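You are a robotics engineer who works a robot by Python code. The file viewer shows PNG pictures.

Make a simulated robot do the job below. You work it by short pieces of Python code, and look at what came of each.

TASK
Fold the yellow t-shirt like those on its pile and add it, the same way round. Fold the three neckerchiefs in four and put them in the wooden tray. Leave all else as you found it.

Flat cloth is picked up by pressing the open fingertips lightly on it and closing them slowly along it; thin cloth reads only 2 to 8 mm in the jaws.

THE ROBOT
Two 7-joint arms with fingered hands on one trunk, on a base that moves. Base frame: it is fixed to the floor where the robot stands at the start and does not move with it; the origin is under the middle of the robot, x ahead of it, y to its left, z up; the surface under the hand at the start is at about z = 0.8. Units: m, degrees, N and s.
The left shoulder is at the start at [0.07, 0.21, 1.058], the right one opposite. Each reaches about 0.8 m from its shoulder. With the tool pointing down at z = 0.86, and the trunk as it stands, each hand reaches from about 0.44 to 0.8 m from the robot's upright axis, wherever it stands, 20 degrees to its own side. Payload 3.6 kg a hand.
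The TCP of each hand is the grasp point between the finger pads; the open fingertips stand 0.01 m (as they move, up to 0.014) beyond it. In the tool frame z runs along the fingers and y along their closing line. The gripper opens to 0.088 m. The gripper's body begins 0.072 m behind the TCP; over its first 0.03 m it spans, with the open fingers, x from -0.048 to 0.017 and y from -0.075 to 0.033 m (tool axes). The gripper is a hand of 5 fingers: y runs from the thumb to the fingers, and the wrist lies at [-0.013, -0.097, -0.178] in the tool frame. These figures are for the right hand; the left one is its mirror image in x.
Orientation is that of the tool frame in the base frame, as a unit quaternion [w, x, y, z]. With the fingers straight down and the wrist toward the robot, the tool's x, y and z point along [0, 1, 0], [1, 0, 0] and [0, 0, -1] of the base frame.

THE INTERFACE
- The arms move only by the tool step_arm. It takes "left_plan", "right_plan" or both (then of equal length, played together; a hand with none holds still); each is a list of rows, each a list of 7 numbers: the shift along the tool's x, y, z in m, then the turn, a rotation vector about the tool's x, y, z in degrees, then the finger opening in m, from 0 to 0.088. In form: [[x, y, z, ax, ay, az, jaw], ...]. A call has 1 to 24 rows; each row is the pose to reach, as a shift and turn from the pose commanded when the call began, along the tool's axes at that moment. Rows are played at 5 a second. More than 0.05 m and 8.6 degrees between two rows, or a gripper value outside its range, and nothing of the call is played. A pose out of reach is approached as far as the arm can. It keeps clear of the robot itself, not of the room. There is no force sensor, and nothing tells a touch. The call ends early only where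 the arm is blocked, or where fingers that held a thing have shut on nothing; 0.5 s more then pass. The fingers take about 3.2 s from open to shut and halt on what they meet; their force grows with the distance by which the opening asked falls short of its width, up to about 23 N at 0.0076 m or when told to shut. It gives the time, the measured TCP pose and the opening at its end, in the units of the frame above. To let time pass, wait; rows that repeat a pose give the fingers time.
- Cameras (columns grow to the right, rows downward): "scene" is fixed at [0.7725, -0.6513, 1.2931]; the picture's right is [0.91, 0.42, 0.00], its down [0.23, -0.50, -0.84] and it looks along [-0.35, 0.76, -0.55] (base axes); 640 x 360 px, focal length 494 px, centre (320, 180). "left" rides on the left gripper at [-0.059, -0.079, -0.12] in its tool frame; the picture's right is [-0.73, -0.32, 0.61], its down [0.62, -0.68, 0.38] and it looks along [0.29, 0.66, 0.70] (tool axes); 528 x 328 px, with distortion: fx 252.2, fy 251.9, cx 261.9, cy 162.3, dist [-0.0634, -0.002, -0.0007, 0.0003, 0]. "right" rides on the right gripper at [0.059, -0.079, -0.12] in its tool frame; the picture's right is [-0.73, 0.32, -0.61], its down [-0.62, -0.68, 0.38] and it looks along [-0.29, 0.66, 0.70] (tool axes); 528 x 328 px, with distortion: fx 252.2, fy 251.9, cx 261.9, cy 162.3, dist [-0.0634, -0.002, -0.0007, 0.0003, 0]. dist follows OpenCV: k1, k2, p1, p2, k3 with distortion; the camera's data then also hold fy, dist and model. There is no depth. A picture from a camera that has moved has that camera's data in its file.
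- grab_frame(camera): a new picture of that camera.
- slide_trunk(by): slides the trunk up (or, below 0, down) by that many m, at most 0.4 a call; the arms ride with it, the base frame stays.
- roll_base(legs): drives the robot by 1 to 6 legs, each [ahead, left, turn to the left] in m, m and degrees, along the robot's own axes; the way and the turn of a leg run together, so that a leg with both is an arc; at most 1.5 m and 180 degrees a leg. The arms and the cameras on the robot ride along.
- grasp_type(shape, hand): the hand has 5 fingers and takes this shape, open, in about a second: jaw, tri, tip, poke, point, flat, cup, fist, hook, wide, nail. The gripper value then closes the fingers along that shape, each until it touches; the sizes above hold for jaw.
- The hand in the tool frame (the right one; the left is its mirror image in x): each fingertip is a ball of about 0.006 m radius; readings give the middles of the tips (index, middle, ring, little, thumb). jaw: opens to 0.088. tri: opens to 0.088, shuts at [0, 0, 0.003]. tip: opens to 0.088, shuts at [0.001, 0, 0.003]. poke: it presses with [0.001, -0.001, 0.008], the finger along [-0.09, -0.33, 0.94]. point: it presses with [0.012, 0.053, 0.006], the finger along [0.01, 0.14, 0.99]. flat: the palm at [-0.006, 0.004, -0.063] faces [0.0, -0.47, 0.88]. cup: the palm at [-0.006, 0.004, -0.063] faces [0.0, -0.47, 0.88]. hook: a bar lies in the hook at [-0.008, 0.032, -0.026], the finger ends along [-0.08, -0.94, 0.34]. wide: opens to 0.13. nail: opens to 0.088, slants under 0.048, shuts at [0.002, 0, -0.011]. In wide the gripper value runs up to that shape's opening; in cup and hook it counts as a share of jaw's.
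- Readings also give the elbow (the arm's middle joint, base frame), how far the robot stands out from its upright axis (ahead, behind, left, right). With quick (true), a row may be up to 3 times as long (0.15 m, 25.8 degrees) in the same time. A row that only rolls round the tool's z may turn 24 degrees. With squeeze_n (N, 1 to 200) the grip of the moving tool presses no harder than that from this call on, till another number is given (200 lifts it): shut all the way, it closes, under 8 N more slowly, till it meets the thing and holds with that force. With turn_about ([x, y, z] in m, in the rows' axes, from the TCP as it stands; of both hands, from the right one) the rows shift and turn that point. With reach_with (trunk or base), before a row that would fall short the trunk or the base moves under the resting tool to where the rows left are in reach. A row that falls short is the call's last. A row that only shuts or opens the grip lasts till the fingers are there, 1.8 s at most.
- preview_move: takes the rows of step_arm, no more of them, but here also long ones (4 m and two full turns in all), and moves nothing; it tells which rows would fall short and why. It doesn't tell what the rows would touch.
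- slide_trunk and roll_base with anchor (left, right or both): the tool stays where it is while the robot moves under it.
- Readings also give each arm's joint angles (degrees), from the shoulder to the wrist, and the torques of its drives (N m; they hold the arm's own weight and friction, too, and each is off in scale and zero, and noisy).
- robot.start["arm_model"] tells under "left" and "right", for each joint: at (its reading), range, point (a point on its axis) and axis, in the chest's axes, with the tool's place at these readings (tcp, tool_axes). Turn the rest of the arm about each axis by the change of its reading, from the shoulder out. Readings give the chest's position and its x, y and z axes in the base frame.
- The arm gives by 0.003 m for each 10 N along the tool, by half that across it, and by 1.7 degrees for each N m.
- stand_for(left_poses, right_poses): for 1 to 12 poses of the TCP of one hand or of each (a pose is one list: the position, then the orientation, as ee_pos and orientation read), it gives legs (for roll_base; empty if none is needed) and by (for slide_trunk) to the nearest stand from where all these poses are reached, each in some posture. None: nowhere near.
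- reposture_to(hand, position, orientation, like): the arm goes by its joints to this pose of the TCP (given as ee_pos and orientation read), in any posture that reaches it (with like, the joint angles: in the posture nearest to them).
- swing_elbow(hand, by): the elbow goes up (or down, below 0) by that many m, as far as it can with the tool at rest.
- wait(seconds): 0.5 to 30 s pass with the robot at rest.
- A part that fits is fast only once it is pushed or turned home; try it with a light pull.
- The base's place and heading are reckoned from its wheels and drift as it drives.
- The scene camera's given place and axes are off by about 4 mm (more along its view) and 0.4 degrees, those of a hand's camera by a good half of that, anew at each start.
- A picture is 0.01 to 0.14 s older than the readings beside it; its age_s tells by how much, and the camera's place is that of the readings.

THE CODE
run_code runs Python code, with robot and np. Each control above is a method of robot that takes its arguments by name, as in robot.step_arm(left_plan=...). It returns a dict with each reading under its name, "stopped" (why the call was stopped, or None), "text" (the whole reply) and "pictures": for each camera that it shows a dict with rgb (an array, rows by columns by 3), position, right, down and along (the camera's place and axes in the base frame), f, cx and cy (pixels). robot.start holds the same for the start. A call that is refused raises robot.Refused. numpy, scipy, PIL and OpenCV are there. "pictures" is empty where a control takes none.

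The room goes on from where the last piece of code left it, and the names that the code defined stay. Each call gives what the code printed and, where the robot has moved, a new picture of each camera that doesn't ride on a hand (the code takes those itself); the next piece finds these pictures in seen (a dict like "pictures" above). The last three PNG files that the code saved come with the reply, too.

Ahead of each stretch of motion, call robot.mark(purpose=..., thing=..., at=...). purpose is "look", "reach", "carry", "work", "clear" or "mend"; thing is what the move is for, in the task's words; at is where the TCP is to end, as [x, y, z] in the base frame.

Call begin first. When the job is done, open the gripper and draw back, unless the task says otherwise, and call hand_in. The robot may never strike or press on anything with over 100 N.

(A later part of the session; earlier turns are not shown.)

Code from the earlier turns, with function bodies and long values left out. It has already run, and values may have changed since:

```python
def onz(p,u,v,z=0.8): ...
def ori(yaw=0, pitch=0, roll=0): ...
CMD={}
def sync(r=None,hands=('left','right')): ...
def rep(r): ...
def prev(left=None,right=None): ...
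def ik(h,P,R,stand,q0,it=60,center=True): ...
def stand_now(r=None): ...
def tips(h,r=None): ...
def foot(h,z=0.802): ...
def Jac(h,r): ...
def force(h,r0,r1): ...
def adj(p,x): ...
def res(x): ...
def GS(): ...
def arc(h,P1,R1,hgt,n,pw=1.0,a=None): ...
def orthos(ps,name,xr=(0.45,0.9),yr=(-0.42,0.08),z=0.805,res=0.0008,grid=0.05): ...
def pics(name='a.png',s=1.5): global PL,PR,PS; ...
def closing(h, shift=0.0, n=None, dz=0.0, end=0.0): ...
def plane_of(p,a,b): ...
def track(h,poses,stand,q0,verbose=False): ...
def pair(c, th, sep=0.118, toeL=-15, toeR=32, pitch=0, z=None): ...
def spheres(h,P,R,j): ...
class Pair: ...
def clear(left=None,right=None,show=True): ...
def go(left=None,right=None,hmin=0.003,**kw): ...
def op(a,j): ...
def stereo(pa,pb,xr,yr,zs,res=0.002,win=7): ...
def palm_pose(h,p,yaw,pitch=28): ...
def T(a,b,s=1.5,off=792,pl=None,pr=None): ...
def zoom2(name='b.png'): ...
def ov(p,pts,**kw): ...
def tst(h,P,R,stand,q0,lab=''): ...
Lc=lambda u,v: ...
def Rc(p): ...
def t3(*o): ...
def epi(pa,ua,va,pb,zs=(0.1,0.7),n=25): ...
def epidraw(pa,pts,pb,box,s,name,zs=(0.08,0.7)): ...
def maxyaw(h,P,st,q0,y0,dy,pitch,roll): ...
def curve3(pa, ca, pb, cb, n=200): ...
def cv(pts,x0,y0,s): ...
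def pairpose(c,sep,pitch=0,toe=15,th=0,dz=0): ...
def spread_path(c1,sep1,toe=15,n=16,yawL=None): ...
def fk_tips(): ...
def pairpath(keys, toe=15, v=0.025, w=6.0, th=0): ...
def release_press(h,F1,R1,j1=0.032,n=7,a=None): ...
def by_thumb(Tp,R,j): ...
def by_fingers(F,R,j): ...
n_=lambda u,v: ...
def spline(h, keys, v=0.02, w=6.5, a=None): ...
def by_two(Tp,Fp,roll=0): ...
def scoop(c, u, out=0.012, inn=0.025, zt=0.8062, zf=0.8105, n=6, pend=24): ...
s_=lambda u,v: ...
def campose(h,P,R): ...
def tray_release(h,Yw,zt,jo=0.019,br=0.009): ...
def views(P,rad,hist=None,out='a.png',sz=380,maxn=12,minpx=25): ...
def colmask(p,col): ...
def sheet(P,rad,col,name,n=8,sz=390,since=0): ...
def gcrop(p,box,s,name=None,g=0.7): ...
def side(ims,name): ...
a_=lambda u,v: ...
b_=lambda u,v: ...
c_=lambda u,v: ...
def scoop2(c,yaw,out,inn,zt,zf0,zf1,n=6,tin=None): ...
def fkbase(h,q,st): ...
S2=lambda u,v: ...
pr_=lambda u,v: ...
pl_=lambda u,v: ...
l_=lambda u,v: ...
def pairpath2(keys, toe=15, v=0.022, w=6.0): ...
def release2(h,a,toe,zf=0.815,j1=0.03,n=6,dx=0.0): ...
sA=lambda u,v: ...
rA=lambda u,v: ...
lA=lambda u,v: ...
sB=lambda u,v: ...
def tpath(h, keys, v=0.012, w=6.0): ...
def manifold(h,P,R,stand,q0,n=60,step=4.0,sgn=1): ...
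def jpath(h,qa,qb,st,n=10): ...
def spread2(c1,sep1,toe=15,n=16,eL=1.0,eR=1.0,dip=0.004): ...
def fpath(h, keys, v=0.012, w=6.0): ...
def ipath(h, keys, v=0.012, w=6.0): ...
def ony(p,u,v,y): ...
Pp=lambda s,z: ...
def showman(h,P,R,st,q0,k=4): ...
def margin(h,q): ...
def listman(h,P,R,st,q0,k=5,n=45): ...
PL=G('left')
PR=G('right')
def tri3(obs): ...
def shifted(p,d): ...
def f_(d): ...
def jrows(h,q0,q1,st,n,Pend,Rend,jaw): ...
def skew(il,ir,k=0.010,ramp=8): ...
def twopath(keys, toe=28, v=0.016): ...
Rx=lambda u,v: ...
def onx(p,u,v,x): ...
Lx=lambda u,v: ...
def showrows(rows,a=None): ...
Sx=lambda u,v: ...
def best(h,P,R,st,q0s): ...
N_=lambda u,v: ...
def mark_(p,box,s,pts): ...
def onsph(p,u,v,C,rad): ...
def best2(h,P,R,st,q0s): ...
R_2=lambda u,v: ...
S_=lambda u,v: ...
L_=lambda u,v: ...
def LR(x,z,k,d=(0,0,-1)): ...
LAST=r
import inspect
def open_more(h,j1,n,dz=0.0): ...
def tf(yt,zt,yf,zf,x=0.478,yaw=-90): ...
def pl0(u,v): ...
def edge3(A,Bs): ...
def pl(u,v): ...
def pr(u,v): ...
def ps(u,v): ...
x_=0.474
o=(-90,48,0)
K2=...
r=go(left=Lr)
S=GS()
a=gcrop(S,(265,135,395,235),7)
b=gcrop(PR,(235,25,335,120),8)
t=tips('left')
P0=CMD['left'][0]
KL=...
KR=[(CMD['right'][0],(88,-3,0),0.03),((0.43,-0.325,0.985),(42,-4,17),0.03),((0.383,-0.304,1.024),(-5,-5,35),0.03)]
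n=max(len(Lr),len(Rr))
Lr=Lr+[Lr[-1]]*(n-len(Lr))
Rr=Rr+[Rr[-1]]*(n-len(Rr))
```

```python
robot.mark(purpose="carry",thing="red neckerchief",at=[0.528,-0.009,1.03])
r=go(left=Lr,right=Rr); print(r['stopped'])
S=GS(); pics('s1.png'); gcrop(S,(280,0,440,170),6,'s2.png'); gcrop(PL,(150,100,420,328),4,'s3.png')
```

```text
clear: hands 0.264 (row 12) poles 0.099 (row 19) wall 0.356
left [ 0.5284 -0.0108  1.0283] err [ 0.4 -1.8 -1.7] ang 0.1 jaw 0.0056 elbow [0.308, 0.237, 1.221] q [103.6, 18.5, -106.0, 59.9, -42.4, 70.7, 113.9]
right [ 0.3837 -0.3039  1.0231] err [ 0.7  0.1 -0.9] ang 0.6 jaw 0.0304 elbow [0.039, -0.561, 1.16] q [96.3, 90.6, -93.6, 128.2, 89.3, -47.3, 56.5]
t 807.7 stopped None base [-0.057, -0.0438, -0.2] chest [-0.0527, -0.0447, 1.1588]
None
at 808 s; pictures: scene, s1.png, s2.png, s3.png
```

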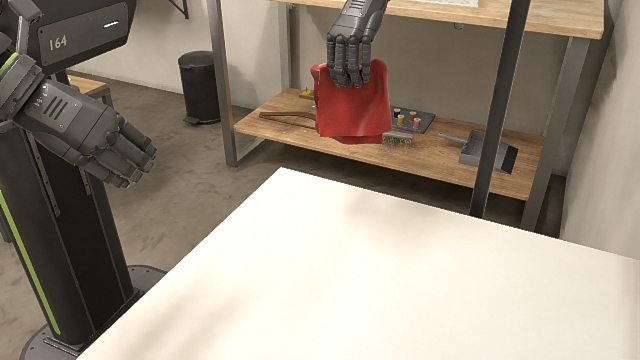

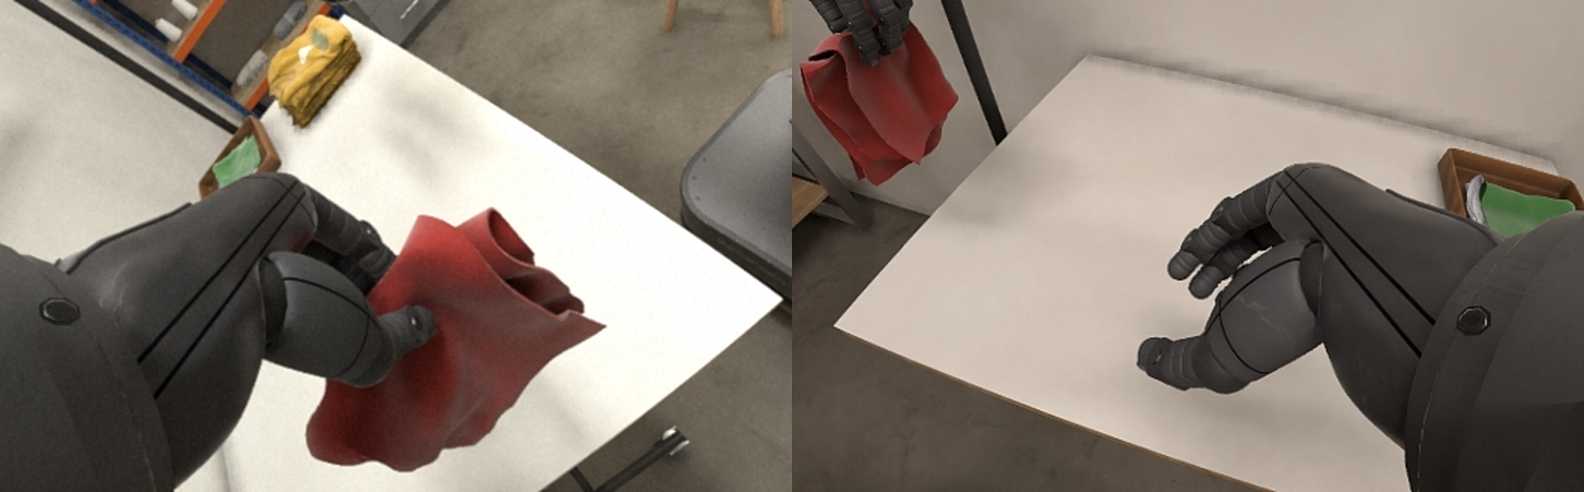

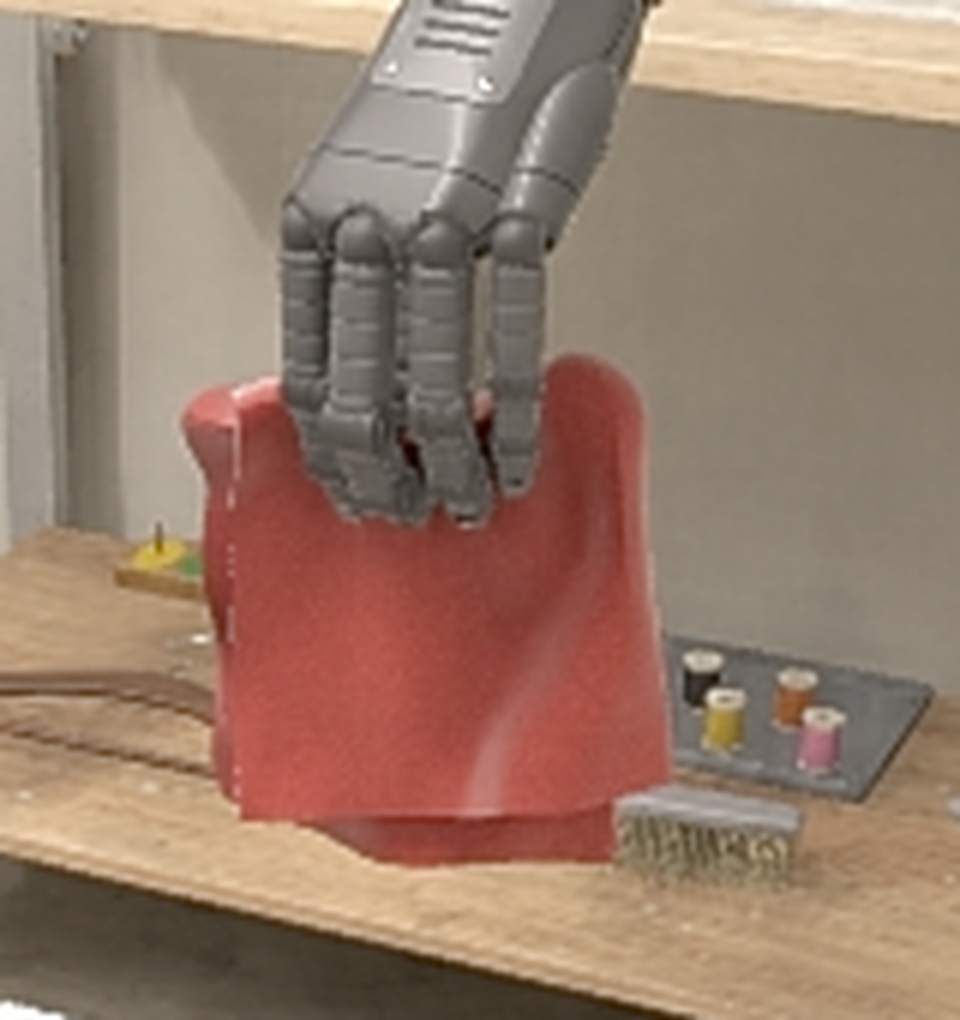

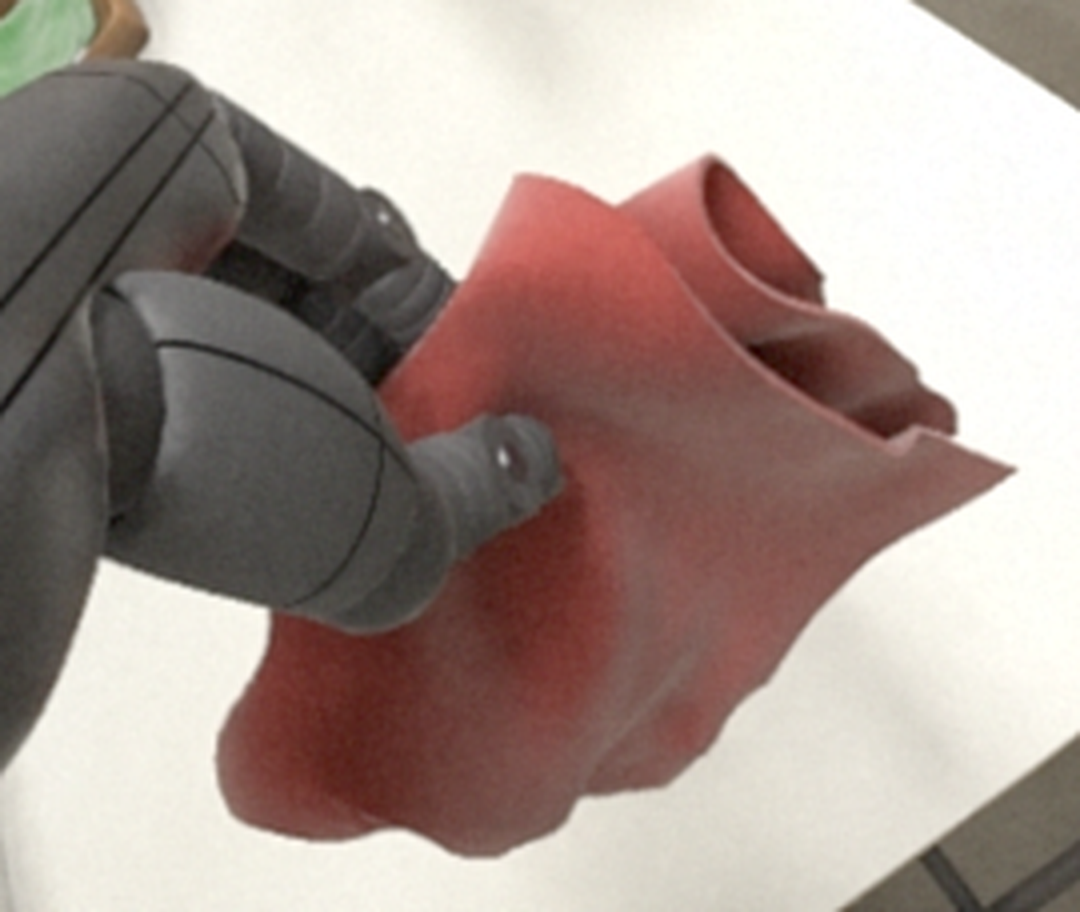

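```python
gcrop(PR,(0,0,130,135),8,'s1.png')
gcrop(PR,(410,85,528,175),9,'s2.png')
def ps(u,v): return (S,280+u/6,0+v/6)
def pl(u,v): return (PL,150+u/4,100+v/4)
for n,(u,v) in dict(topcorner=(243,818),fartop=(670,780),farlow=(612,860),crease_hem=(185,420),crease_far=(590,355)).items():
    print(n,[np.round(ony(*ps(u,v),y),3) for y in (-0.04,-0.02,0.0,0.02)])
```

```text
topcorner [array([ 0.496, -0.04 ,  0.942]), array([ 0.487, -0.02 ,  0.931]), array([0.478, 0.   , 0.919]), array([0.469, 0.02 , 0.908])]
fartop [array([ 0.607, -0.04 ,  0.977]), array([ 0.601, -0.02 ,  0.967]), array([0.596, 0.   , 0.957]), array([0.59 , 0.02 , 0.947])]
farlow [array([ 0.594, -0.04 ,  0.953]), array([ 0.588, -0.02 ,  0.942]), array([0.582, 0.   , 0.931]), array([0.577, 0.02 , 0.92 ])]
crease_hem [array([ 0.48 , -0.04 ,  1.045]), array([ 0.47 , -0.02 ,  1.037]), array([0.46 , 0.   , 1.029]), array([0.451, 0.02 , 1.021])]
crease_far [array([ 0.579, -0.04 ,  1.076]), array([ 0.573, -0.02 ,  1.069]), array([0.566, 0.   , 1.062]), array([0.56 , 0.02 , 1.055])]
at 808 s; pictures: s1.png, s2.png
```

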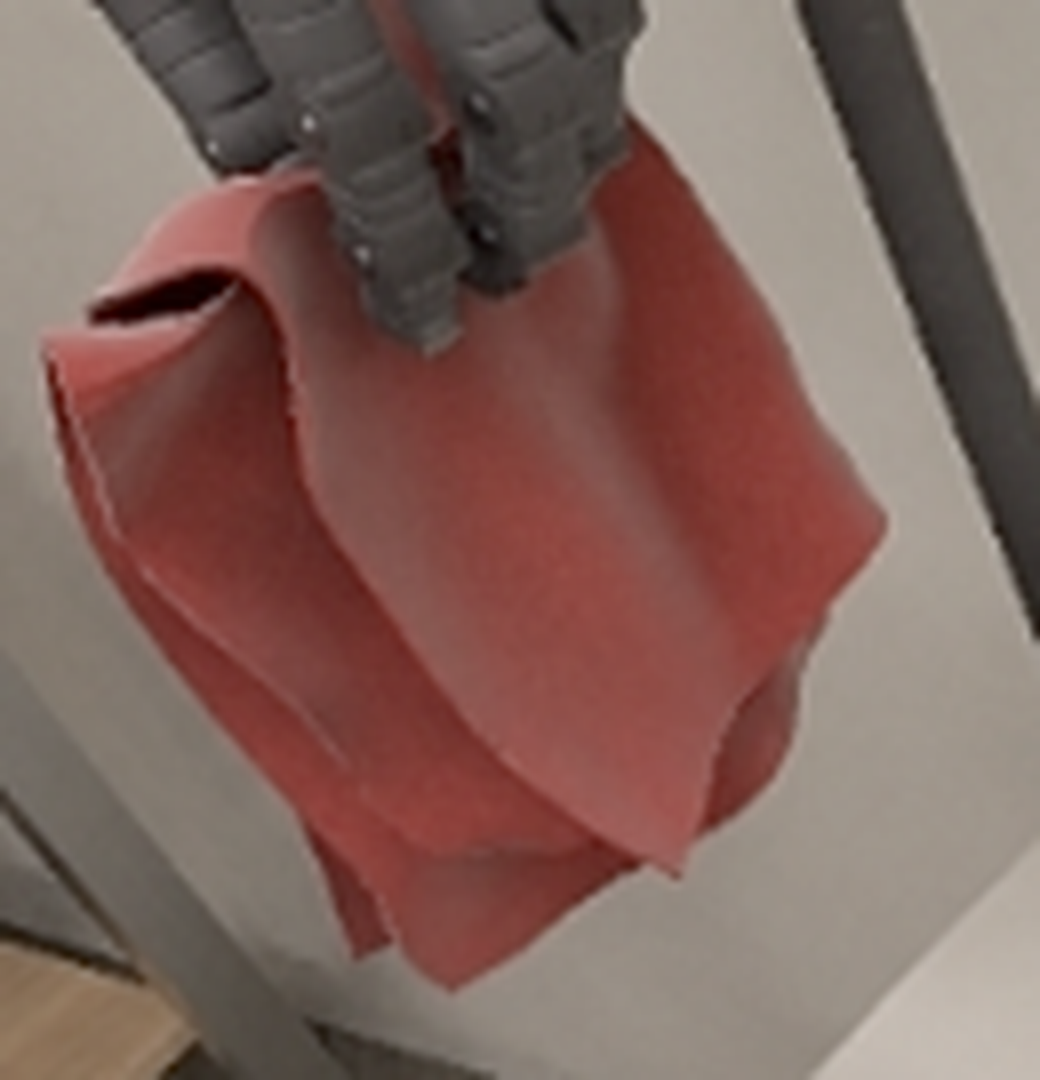

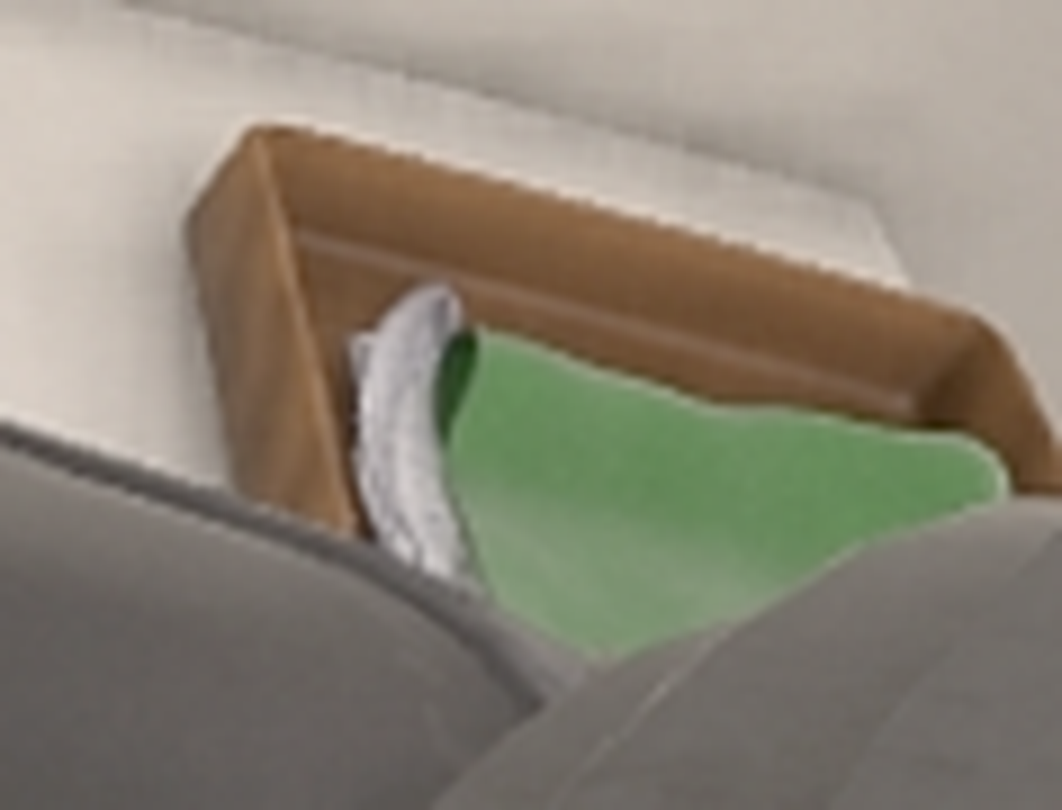

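```python
def pr(u,v): return (PR,u/8,v/8)
P=np.array(LAST['left_ee_pos'])
for n,obs in dict(top=[ps(243,818),pr(682,875)],fartop=[ps(670,780),pr(885,520)],bottom=[pl(1015,470),pr(358,958)],second=[pl(955,420),pr(450,992)],farlow=[ps(612,860),pr(780,770)],crease_in=[pl(712,155),pr(45,330),ps(185,420)],crease_far=[ps(590,355),pl(225,770)]).items():
    X,e=tri3(obs); print(n,np.round(X-P,3),e)
```

```text
top [-0.03  -0.036 -0.084] [0.0017 0.0017]
fartop [ 0.068 -0.002 -0.076] [0.0102 0.0102]
bottom [-0.05   0.029 -0.105] [0.0018 0.0018]
second [-0.049  0.013 -0.109] [0.0019 0.0019]
farlow [ 0.044  0.029 -0.122] [0.0129 0.0129]
crease_in [-0.054 -0.005  0.01 ] [0.0048 0.0063 0.0063]
crease_far [0.037 0.026 0.031] [0.0042 0.0042]
at 808 s; pictures: none, as the robot has not moved
```

```python
def pr2(u,v): return (PR,410+u/9,85+v/9)
print('tray far-left rim',np.round(onz(*pr2(255,125),0.83),3),'far-right',np.round(onz(*pr2(985,318),0.83),3))
sh=np.array([0.177,-0.556,0])
KL=[(CMD['left'][0],(-99,-3,0),0.0),(np.array([0.76,-0.65,1.015])-sh,(-62,8,0),0.0),(np.array([0.79,-0.724,0.975])-sh,(-24,20,0),0.0)]
A=spline('left',KL,v=0.03,w=8)
B=[(np.array(p)-sh,ori(-24,pt,0),0.0) for p,pt in (((0.785,-0.724,0.945),20),((0.765,-0.724,0.92),20),((0.74,-0.724,0.89),21),((0.712,-0.724,0.857),22),((0.71,-0.724,0.857),14),((0.705,-0.724,0.857),6),((0.70,-0.724,0.857),-2))]
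print(len(A))
prev(left=A+B); clear(A+B,None)
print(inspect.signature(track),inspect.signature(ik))
```

```text
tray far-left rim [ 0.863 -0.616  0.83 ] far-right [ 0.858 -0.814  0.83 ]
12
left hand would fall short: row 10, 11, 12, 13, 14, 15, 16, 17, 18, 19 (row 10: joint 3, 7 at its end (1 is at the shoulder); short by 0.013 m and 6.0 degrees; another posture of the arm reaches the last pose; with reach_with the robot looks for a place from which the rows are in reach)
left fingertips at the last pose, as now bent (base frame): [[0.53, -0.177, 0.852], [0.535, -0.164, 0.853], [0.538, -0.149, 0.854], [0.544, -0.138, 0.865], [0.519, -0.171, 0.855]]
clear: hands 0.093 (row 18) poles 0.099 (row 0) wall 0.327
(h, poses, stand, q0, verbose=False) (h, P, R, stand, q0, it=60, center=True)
at 808 s; pictures: scene
```

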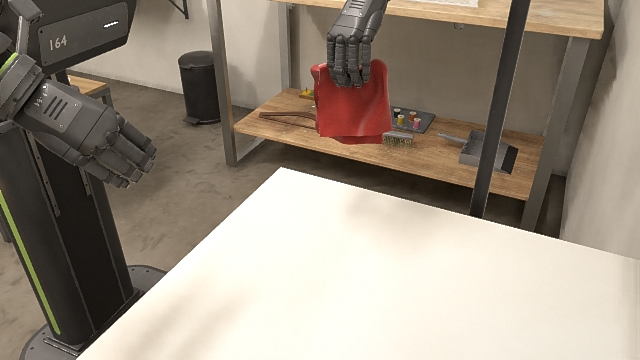

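```python
from scipy.spatial.transform import Rotation as Rot
base0=np.array([-0.057,-0.0438]); h0=-0.2
def emu(keys,bx,by,hd,dz=0):
    # world keys -> equivalent keys for the present stand
    Rz=Rot.from_euler('z',h0-hd,degrees=True)
    out=[]
    for P,(y,p,r),j in keys:
        Q=Rz.apply(np.array(P)-[bx,by,dz])+[base0[0],base0[1],0]
        out.append((Q,(y+h0-hd,p,r),j))
    return out
def trial(bx,by,hd,dz,yaw=-24,pit=20):
    W=[((0.79,-0.724,0.975),(yaw,pit,0),0.0),((0.765,-0.724,0.92),(yaw,pit,0),0.0),((0.712,-0.724,0.857),(yaw,pit+2,0),0.0),((0.70,-0.724,0.857),(yaw,-2,0),0.0)]
    E=emu(W,bx,by,hd,dz)
    P0,R0_,_=CMD['left']
    A=spline('left',[(P0,(-99,-3,0),0.0),E[0]],v=0.04,w=8.3)
    B=[(P,ori(*o_),j) for P,o_,j in E[1:]]
    rows=[]
    for P,R_,j in A+B:
        rows.append(list(R0_.inv().apply(P-P0))+list((R0_.inv()*R_).as_rotvec(degrees=True))+[j])
    t=robot.preview_move(left_plan=rows)['text']
    return len(rows),t.split('\n')[0][:260]
for st in [(0.12,-0.69,0,0),(0.157,-0.69,0,0),(0.157,-0.69,0,-0.074),(0.157,-0.69,0,0.06),(0.14,-0.62,-12,0),(0.14,-0.66,-12,0),(0.157,-0.74,0,0)]:
    print(st,trial(*st))
```

```text
(0.12, -0.69, 0, 0) (15, 'left hand would fall short: row 10, 11, 12, 13, 14 (row 10: joint 3, 7 at its end (1 is at the shoulder); short by 0.007 m and 5.0 degrees; another posture of the arm reaches the last pose; with reach_with the robot looks for a place from which the rows are in')
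(0.157, -0.69, 0, 0) (15, 'every row is in reach')
(0.157, -0.69, 0, -0.074) (15, 'left hand would fall short: row 10, 11, 12, 13, 14, 15 (row 10: joint 3, 7 at its end (1 is at the shoulder); short by 0.006 m and 6.0 degrees; another posture of the arm reaches the last pose; with reach_with the robot looks for a place from which the rows ar')
(0.157, -0.69, 0, 0.06) (15, 'every row is in reach')
(0.14, -0.62, -12, 0) (16, 'left hand would fall short: row 9, 10, 11, 12, 13, 14, 15, 16 (row 9: joint 3, 7 at its end (1 is at the shoulder); short by 0.002 m and 3.0 degrees; another posture of the arm reaches the last pose; with reach_with the robot looks for a place from which the r')
(0.14, -0.66, -12, 0) (16, 'left hand would fall short: row 9, 10, 11, 12, 13, 14, 15, 16 (row 9: joint 3, 7 at its end (1 is at the shoulder); short by 0.002 m and 3.0 degrees; another posture of the arm reaches the last pose; with reach_with the robot looks for a place from which the r')
(0.157, -0.74, 0, 0) (15, 'every row is in reach')
at 808 s; pictures: scene
```

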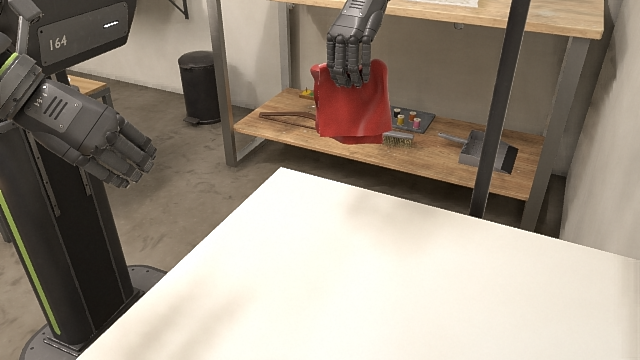

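```python
for st,kw in [((0.147,-0.68,0,0),{}),((0.157,-0.70,0,0),dict(yaw=-18,pit=24)),((0.147,-0.68,0,0.06),{}),((0.157,-0.70,0,0),dict(yaw=-32,pit=20)),((0.147,-0.68,0,0),dict(yaw=-32,pit=20))]:
    print(st,kw,trial(*st,**kw)[1][:140])
```

```text
(0.147, -0.68, 0, 0) {} every row is in reach
(0.157, -0.7, 0, 0) {'yaw': -18, 'pit': 24} every row is in reach
(0.147, -0.68, 0, 0.06) {} every row is in reach
(0.157, -0.7, 0, 0) {'yaw': -32, 'pit': 20} every row is in reach
(0.147, -0.68, 0, 0) {'yaw': -32, 'pit': 20} every row is in reach
at 808 s; pictures: scene
```

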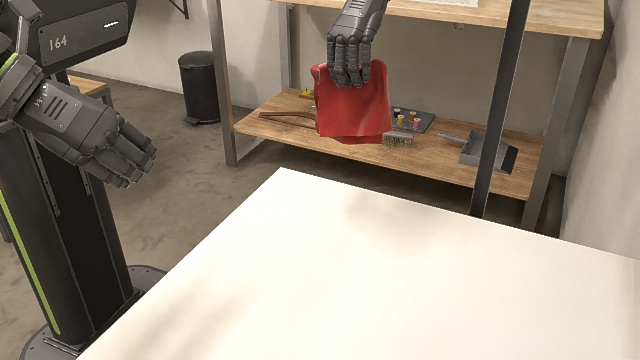

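```python
robot.mark(purpose="carry",thing="red neckerchief",at=[0.738,-0.655,1.03])
r=robot.roll_base(legs=[[0.211,-0.645,0.2]])
print(r['stopped']); LAST=r; sync()
CMD['left']=(CMD['left'][0],CMD['left'][1],0.0)
rep(r) if callable(rep) else None
pics('s1.png'); print(CMD['left'][0],CMD['right'][0])
gcrop(PL,(150,40,528,328),3.5,'s2.png') if False else None
```

```text
None
left [ 0.7414 -0.6339  1.0283] err [0. 0. 0.] ang 0.0 jaw 0.0056 elbow [0.517, -0.39, 1.222] q [103.6, 18.5, -106.1, 60.0, -42.4, 70.6, 113.9]
right [ 0.6012 -0.9294  1.0231] err [0. 0. 0.] ang 0.0 jaw 0.0304 elbow [0.261, -1.192, 1.16] q [96.3, 90.6, -93.6, 128.2, 89.3, -47.3, 56.5]
t 812.2 stopped None base [0.1594, -0.679, 1.0] chest [0.1608, -0.6771, 1.1588]
[ 0.7414 -0.6339  1.0283] [ 0.6012 -0.9294  1.0231]
at 813 s; pictures: scene, s1.png
```

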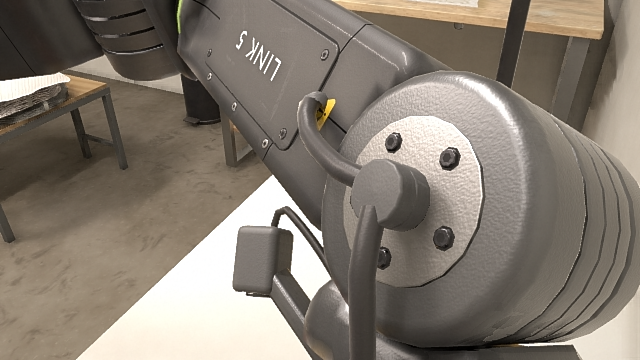

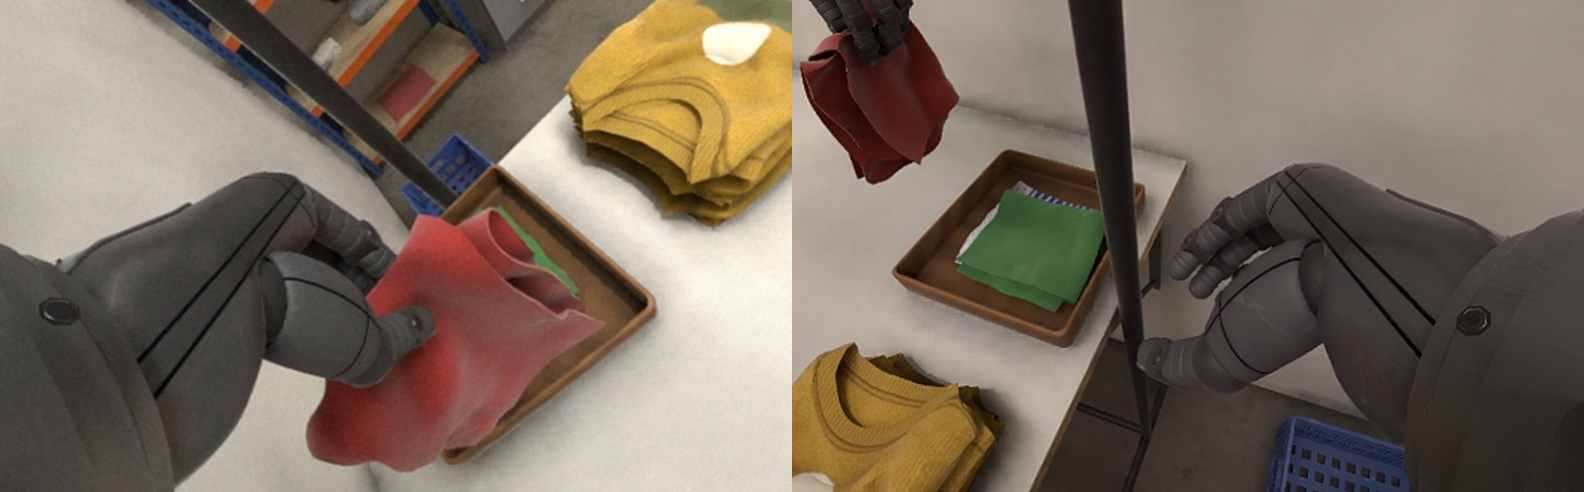

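```python
gcrop(PR,(55,85,250,245),6,'s1.png')
gcrop(PL,(280,90,460,320),5,'s2.png')
orthos([PR,PL],'s3.png',(0.60,0.90),(-0.86,-0.56),0.83,0.0005,0.02)
```

```text
at 813 s; pictures: s1.png, s2.png, s3.png
```

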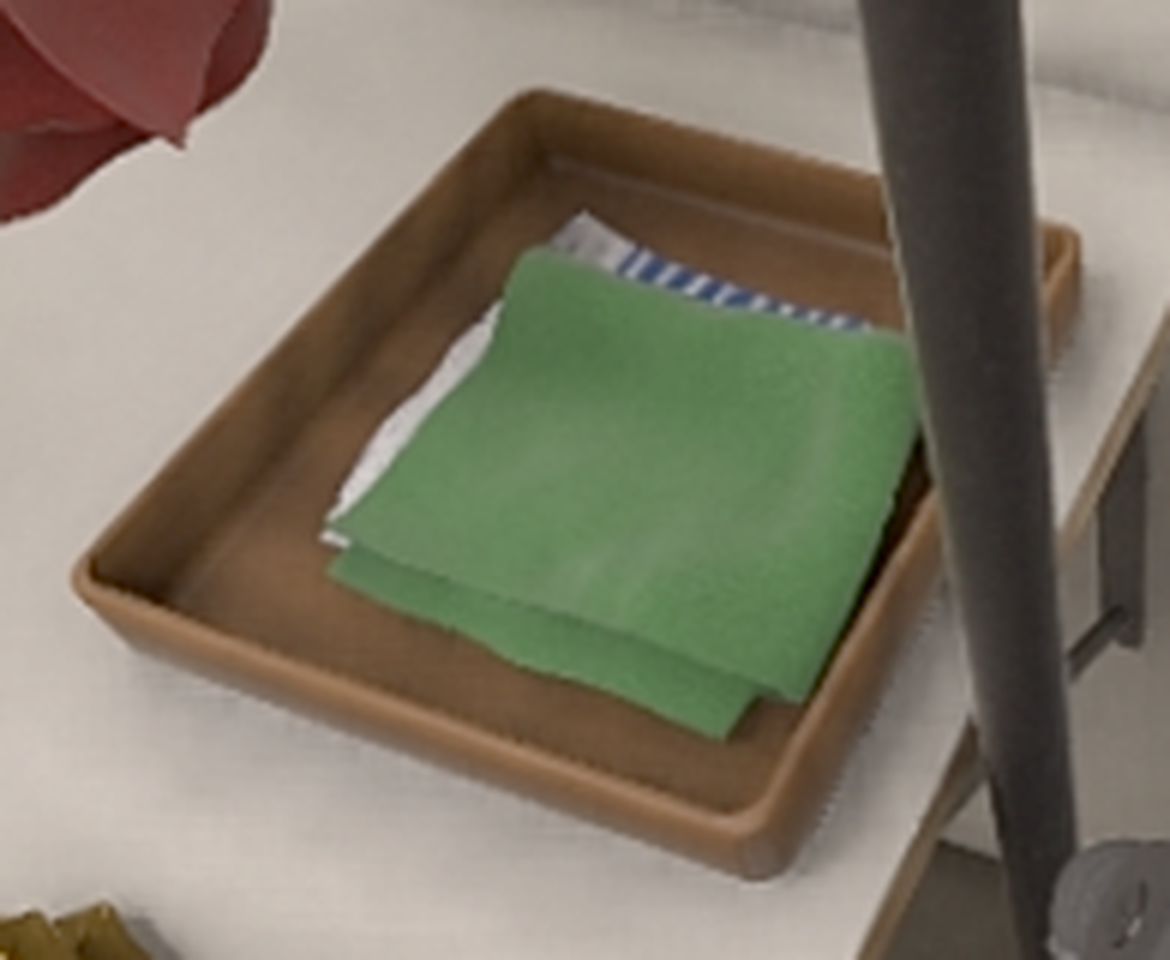

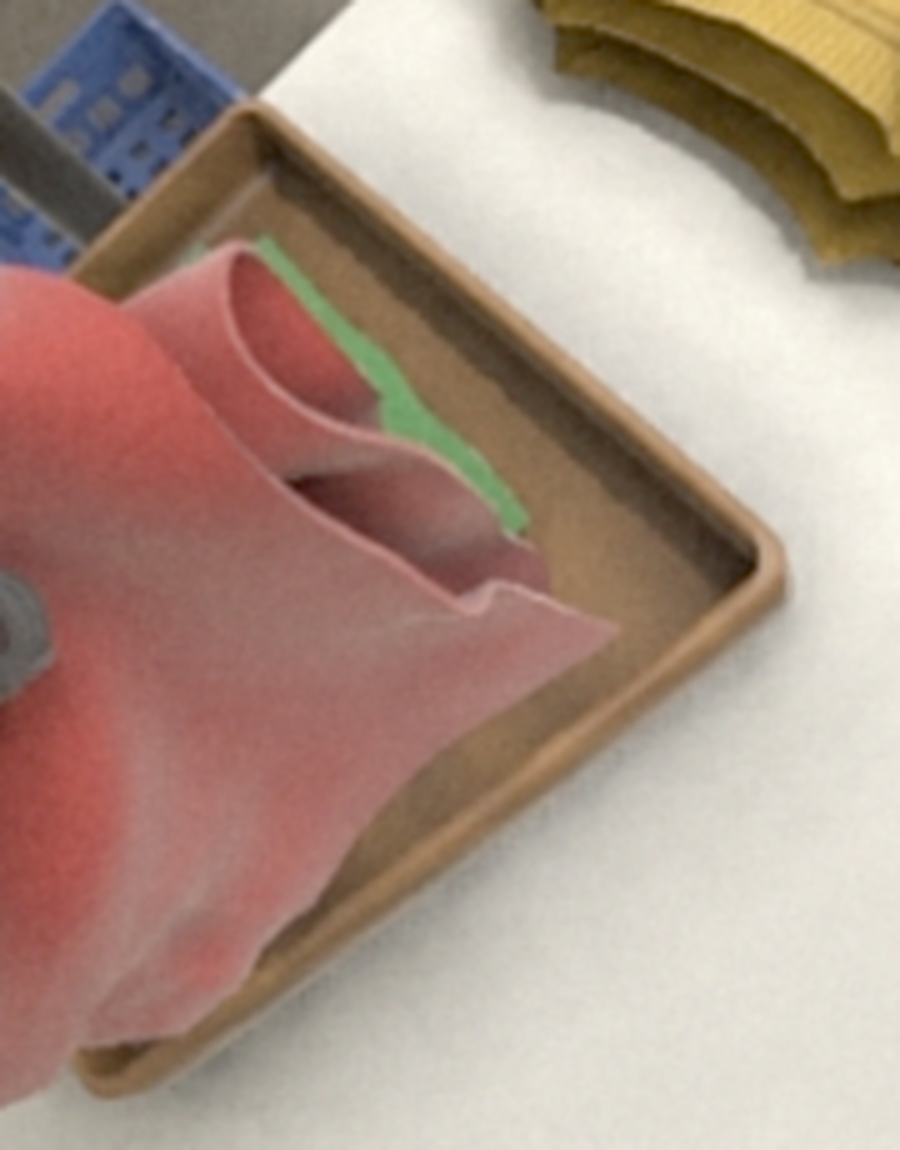

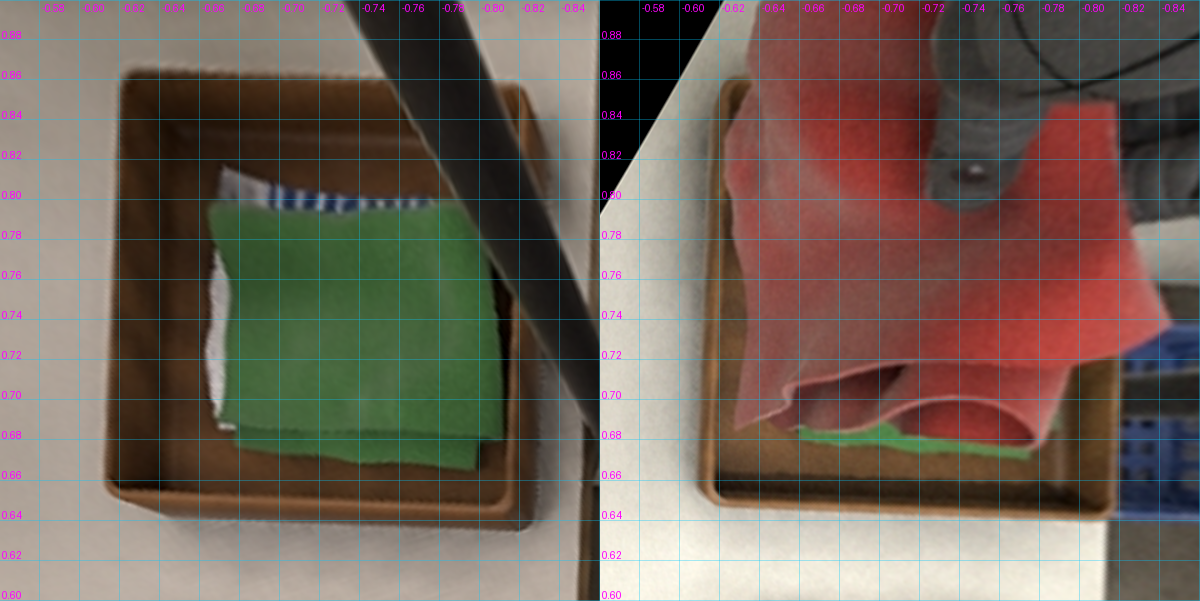

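```python
P0,R0_,_=CMD['left']
Lr=spline('left',[(P0,(-97.8,-3,0),0.0),((0.768,-0.685,1.005),(-62,7,0),0.0),((0.79,-0.727,0.968),(-26,18,0),0.0)],v=0.015,w=5.5)
print(len(Lr), np.round((R0_.inv()*ori(-97.8,-3,0)).as_rotvec(degrees=True),2))
B=[(np.array(p),ori(-26,pt,0),0.0) for p,pt in (((0.765,-0.727,0.92),20),((0.712,-0.727,0.855),22),((0.70,-0.727,0.855),-2))]
t=prev(left=Lr+B)['text']; clear(Lr+B,None)
```

```text
16 [-0.1  -0.03 -0.35]
left hand would fall short: row 13, 14, 15, 16, 17, 18, 19 (row 13: joint 3, 7 at its end (1 is at the shoulder); short by 0.008 m and 5.0 degrees; another posture of the arm reaches the last pose; with reach_with the robot looks for a place from which the rows are in reach)
left fingertips at the last pose, as now bent (base frame): [[0.707, -0.736, 0.852], [0.712, -0.723, 0.853], [0.715, -0.707, 0.854], [0.722, -0.697, 0.865], [0.696, -0.729, 0.855]]
clear: hands 0.162 (row 18) poles 0.080 (row 18) wall 0.148
at 813 s; pictures: scene
```

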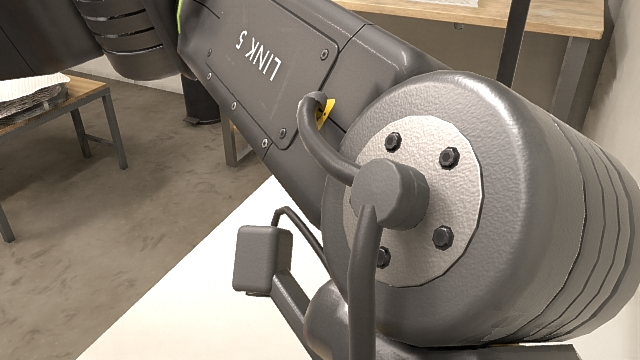

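```python
def pv(rows_):
    P0,R0_,_=CMD['left']
    rows=[list(R0_.inv().apply(P-P0))+list((R0_.inv()*R_).as_rotvec(degrees=True))+[j] for P,R_,j in rows_]
    return robot.preview_move(left_plan=rows)['text'].split('\n')[0][:150]
for mid,end in [(((0.765,-0.68,0.998),(-62,9,0)),((0.79,-0.727,0.968),(-26,20,0))),
                (((0.76,-0.675,0.995),(-66,18,0)),((0.79,-0.727,0.968),(-26,22,0))),
                (((0.755,-0.665,0.99),(-66,22,0)),((0.785,-0.727,0.965),(-26,24,0))),
                (((0.745,-0.66,0.99),(-60,20,0)),((0.785,-0.727,0.965),(-26,22,0)))]:
    Lr=spline('left',[(P0,(-97.8,-3,0),0.0),(mid[0],mid[1],0.0),(end[0],end[1],0.0)],v=0.015,w=5.5)
    print(mid,end,len(Lr),pv(Lr+B))
print(robot.start['arm_model']['left'].keys() if isinstance(robot.start['arm_model']['left'],dict) else type(robot.start['arm_model']['left']))
print(stand_now())
```

```text
((0.765, -0.68, 0.998), (-62, 9, 0)) ((0.79, -0.727, 0.968), (-26, 20, 0)) 17 every row is in reach
((0.76, -0.675, 0.995), (-66, 18, 0)) ((0.79, -0.727, 0.968), (-26, 22, 0)) 17 every row is in reach
((0.755, -0.665, 0.99), (-66, 22, 0)) ((0.785, -0.727, 0.965), (-26, 24, 0)) 18 every row is in reach
((0.745, -0.66, 0.99), (-60, 20, 0)) ((0.785, -0.727, 0.965), (-26, 22, 0)) 17 every row is in reach
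dict_keys(['at', 'range', 'point', 'axis', 'slides', 'tcp', 'tool_axes'])
(0.1608, -0.6771, 1.0, 1.1588)
at 813 s; pictures: scene
```

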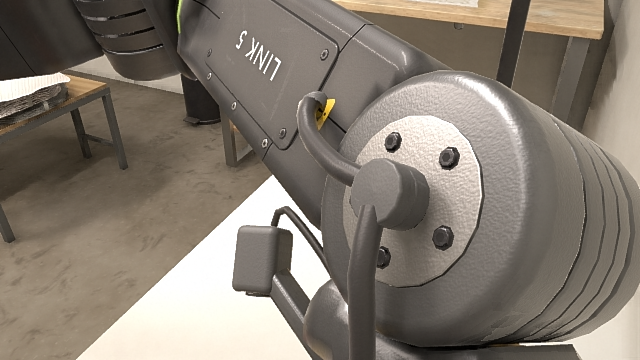

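```python
Lr=spline('left',[(P0,(-97.8,-3,0),0.0),((0.758,-0.672,0.995),(-66,19,0),0.0),((0.787,-0.727,0.966),(-26,22,0),0.0)],v=0.015,w=5.5)
print(pv(Lr+B))
robot.mark(purpose="carry",thing="red neckerchief",at=[0.787,-0.727,0.966])
r=go(left=Lr); print(r['stopped'])
pics('s1.png'); gcrop(PR,(40,0,260,245),4,'s2.png'); gcrop(PL,(150,60,528,328),4,'s3.png')
```

```text
every row is in reach
clear: hands 0.177 (row 16) poles 0.097 (row 16) wall 0.148
left [ 0.7866 -0.7268  0.966 ] err [-0.4  0.2  0. ] ang 0.4 jaw 0.0049 elbow [0.502, -0.486, 1.293] q [120.3, -1.7, -146.3, 89.6, 20.7, -25.6, 134.0]
right [ 0.6015 -0.9296  1.023 ] err [ 0.3 -0.2 -0.1] ang 0.0 jaw 0.0304 elbow [0.262, -1.192, 1.16] q [96.3, 90.5, -93.6, 128.2, 89.1, -47.4, 56.7]
t 816.7 stopped None base [0.1594, -0.6791, 1.0] chest [0.1608, -0.6779, 1.1588]
None
at 817 s; pictures: scene, s1.png, s2.png, s3.png
```

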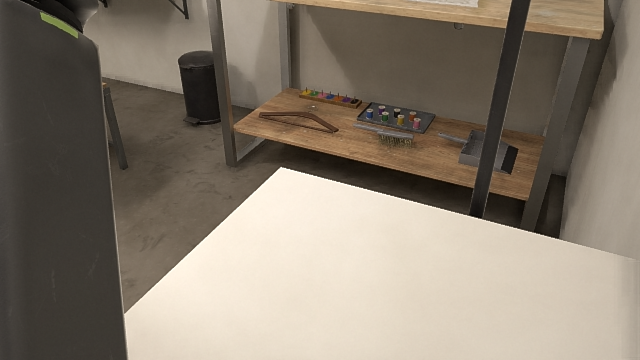

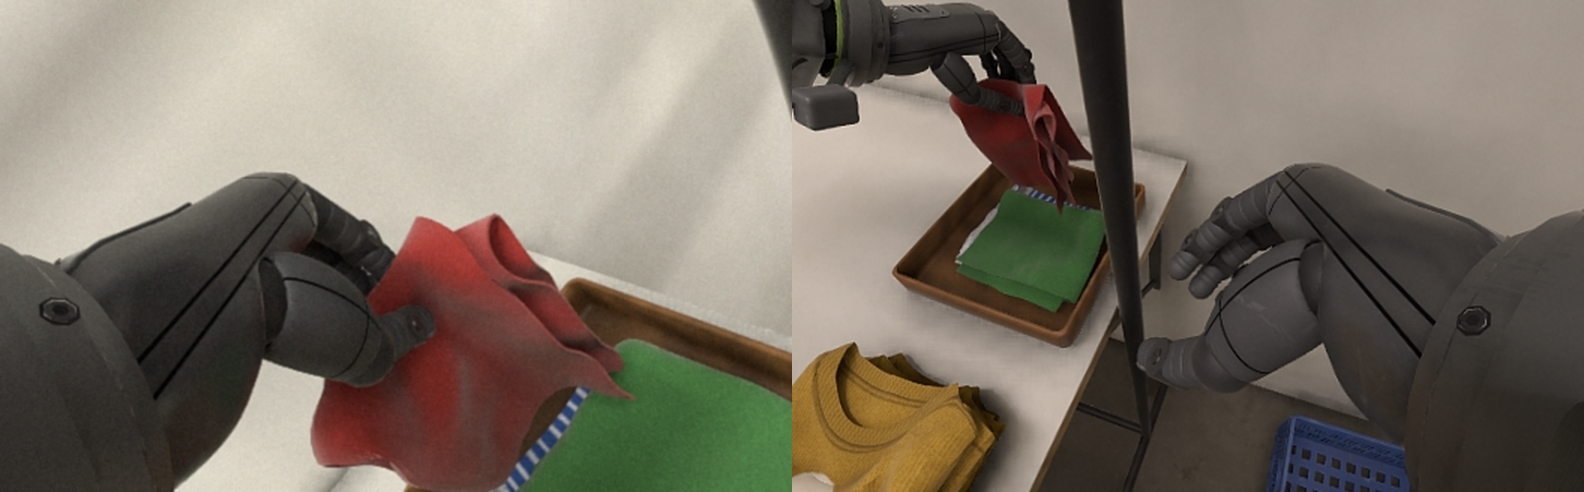

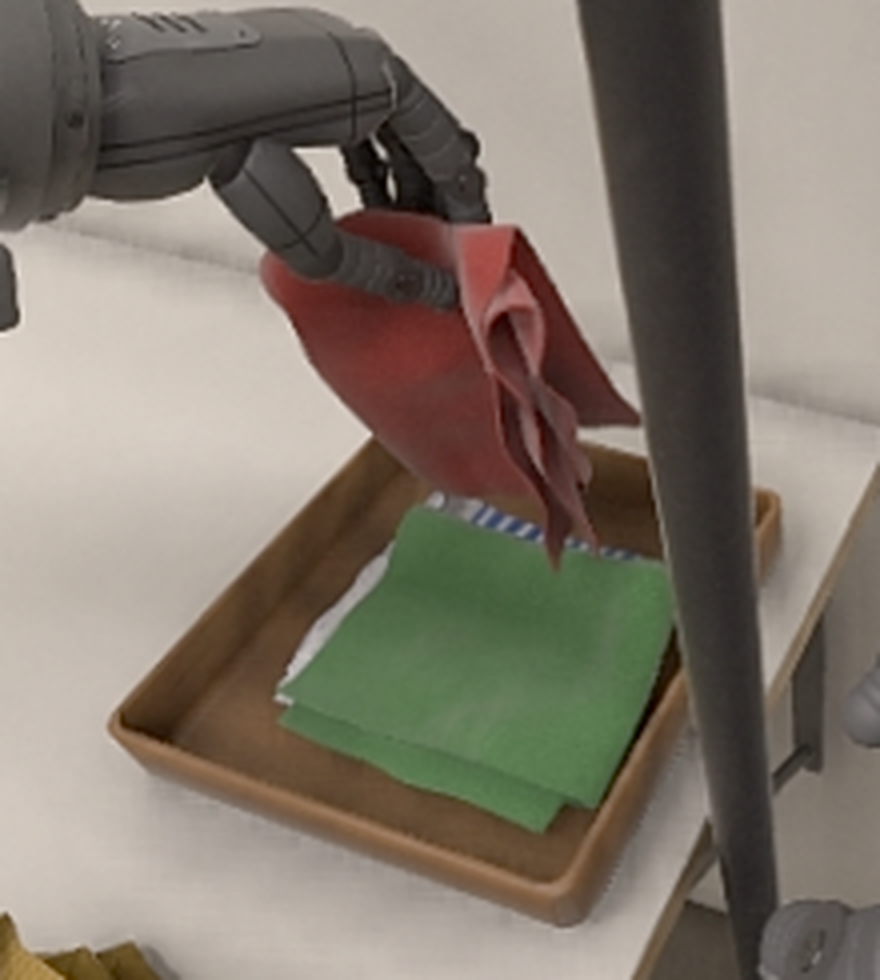

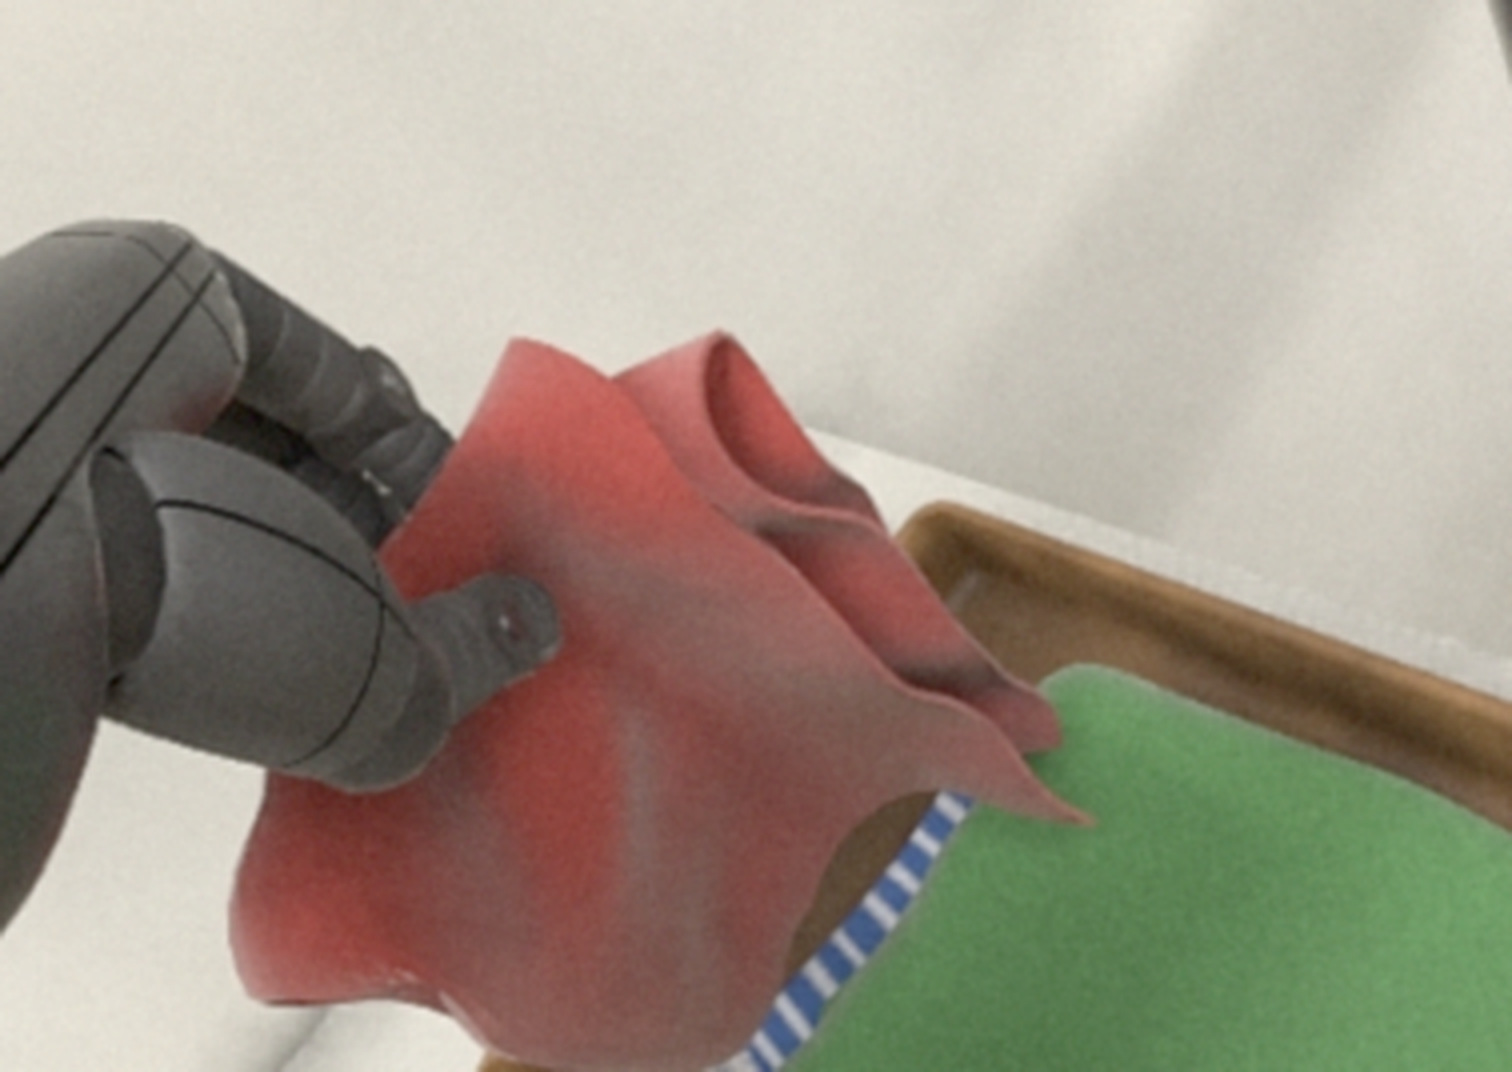

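```python
def pl(u,v): return (PL,150+u/4,60+v/4)
def pr(u,v): return (PR,40+u/4,v/4)
for n,obs in dict(bottom=[pl(1095,822),pr(555,570)],second=[pl(1058,745),pr(597,552)],crease_in=[pl(720,330),pr(515,300)],crease_out=[pl(515,340),pr(515,228)],crease_far=[pl(240,970),pr(262,265)],farlow=[pl(680,1072),pr(440,490)],green_far=[pl(1085,665),pr(668,565)]).items():
    X,e=tri3(obs); print(n,np.round(X,3),e)
print('top corner',[np.round(ony(*pr(640,422),y),3) for y in (-0.78,-0.77,-0.76)])
```

```text
bottom [ 0.756 -0.763  0.86 ] [0.0025 0.0025]
second [ 0.771 -0.773  0.857] [0.003 0.003]
crease_in [ 0.763 -0.774  0.98 ] [0.0017 0.0017]
crease_out [ 0.791 -0.76   0.988] [0.0003 0.0003]
crease_far [ 0.774 -0.668  0.968] [0.0007 0.0007]
farlow [ 0.814 -0.668  0.825] [0.0008 0.0008]
green_far [ 0.786 -0.796  0.84 ] [0.0035 0.0035]
top corner [array([ 0.814, -0.78 ,  0.895]), array([ 0.831, -0.77 ,  0.879]), array([ 0.848, -0.76 ,  0.863])]
at 817 s; pictures: none, as the robot has not moved
```

```python
K=[(CMD['left'][0],(-26,22,0),0.0),((0.818,-0.727,0.953),(-24,24,0),0.0),((0.827,-0.727,0.934),(-23,25,0),0.0),((0.805,-0.727,0.925),(-23,25,0),0.0),((0.775,-0.727,0.919),(-23,24,0),0.0)]
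Lr=spline('left',K,v=0.008)
B=[(np.array(p),ori(-23,pt,0),0.0) for p,pt in (((0.74,-0.727,0.89),23),((0.712,-0.727,0.855),22),((0.70,-0.727,0.855),-2))]
print(len(Lr),pv(Lr+B)); clear(Lr+B,None)
```

```text
16 every row is in reach
clear: hands 0.157 (row 18) poles 0.081 (row 18) wall 0.115
at 817 s; pictures: scene
```

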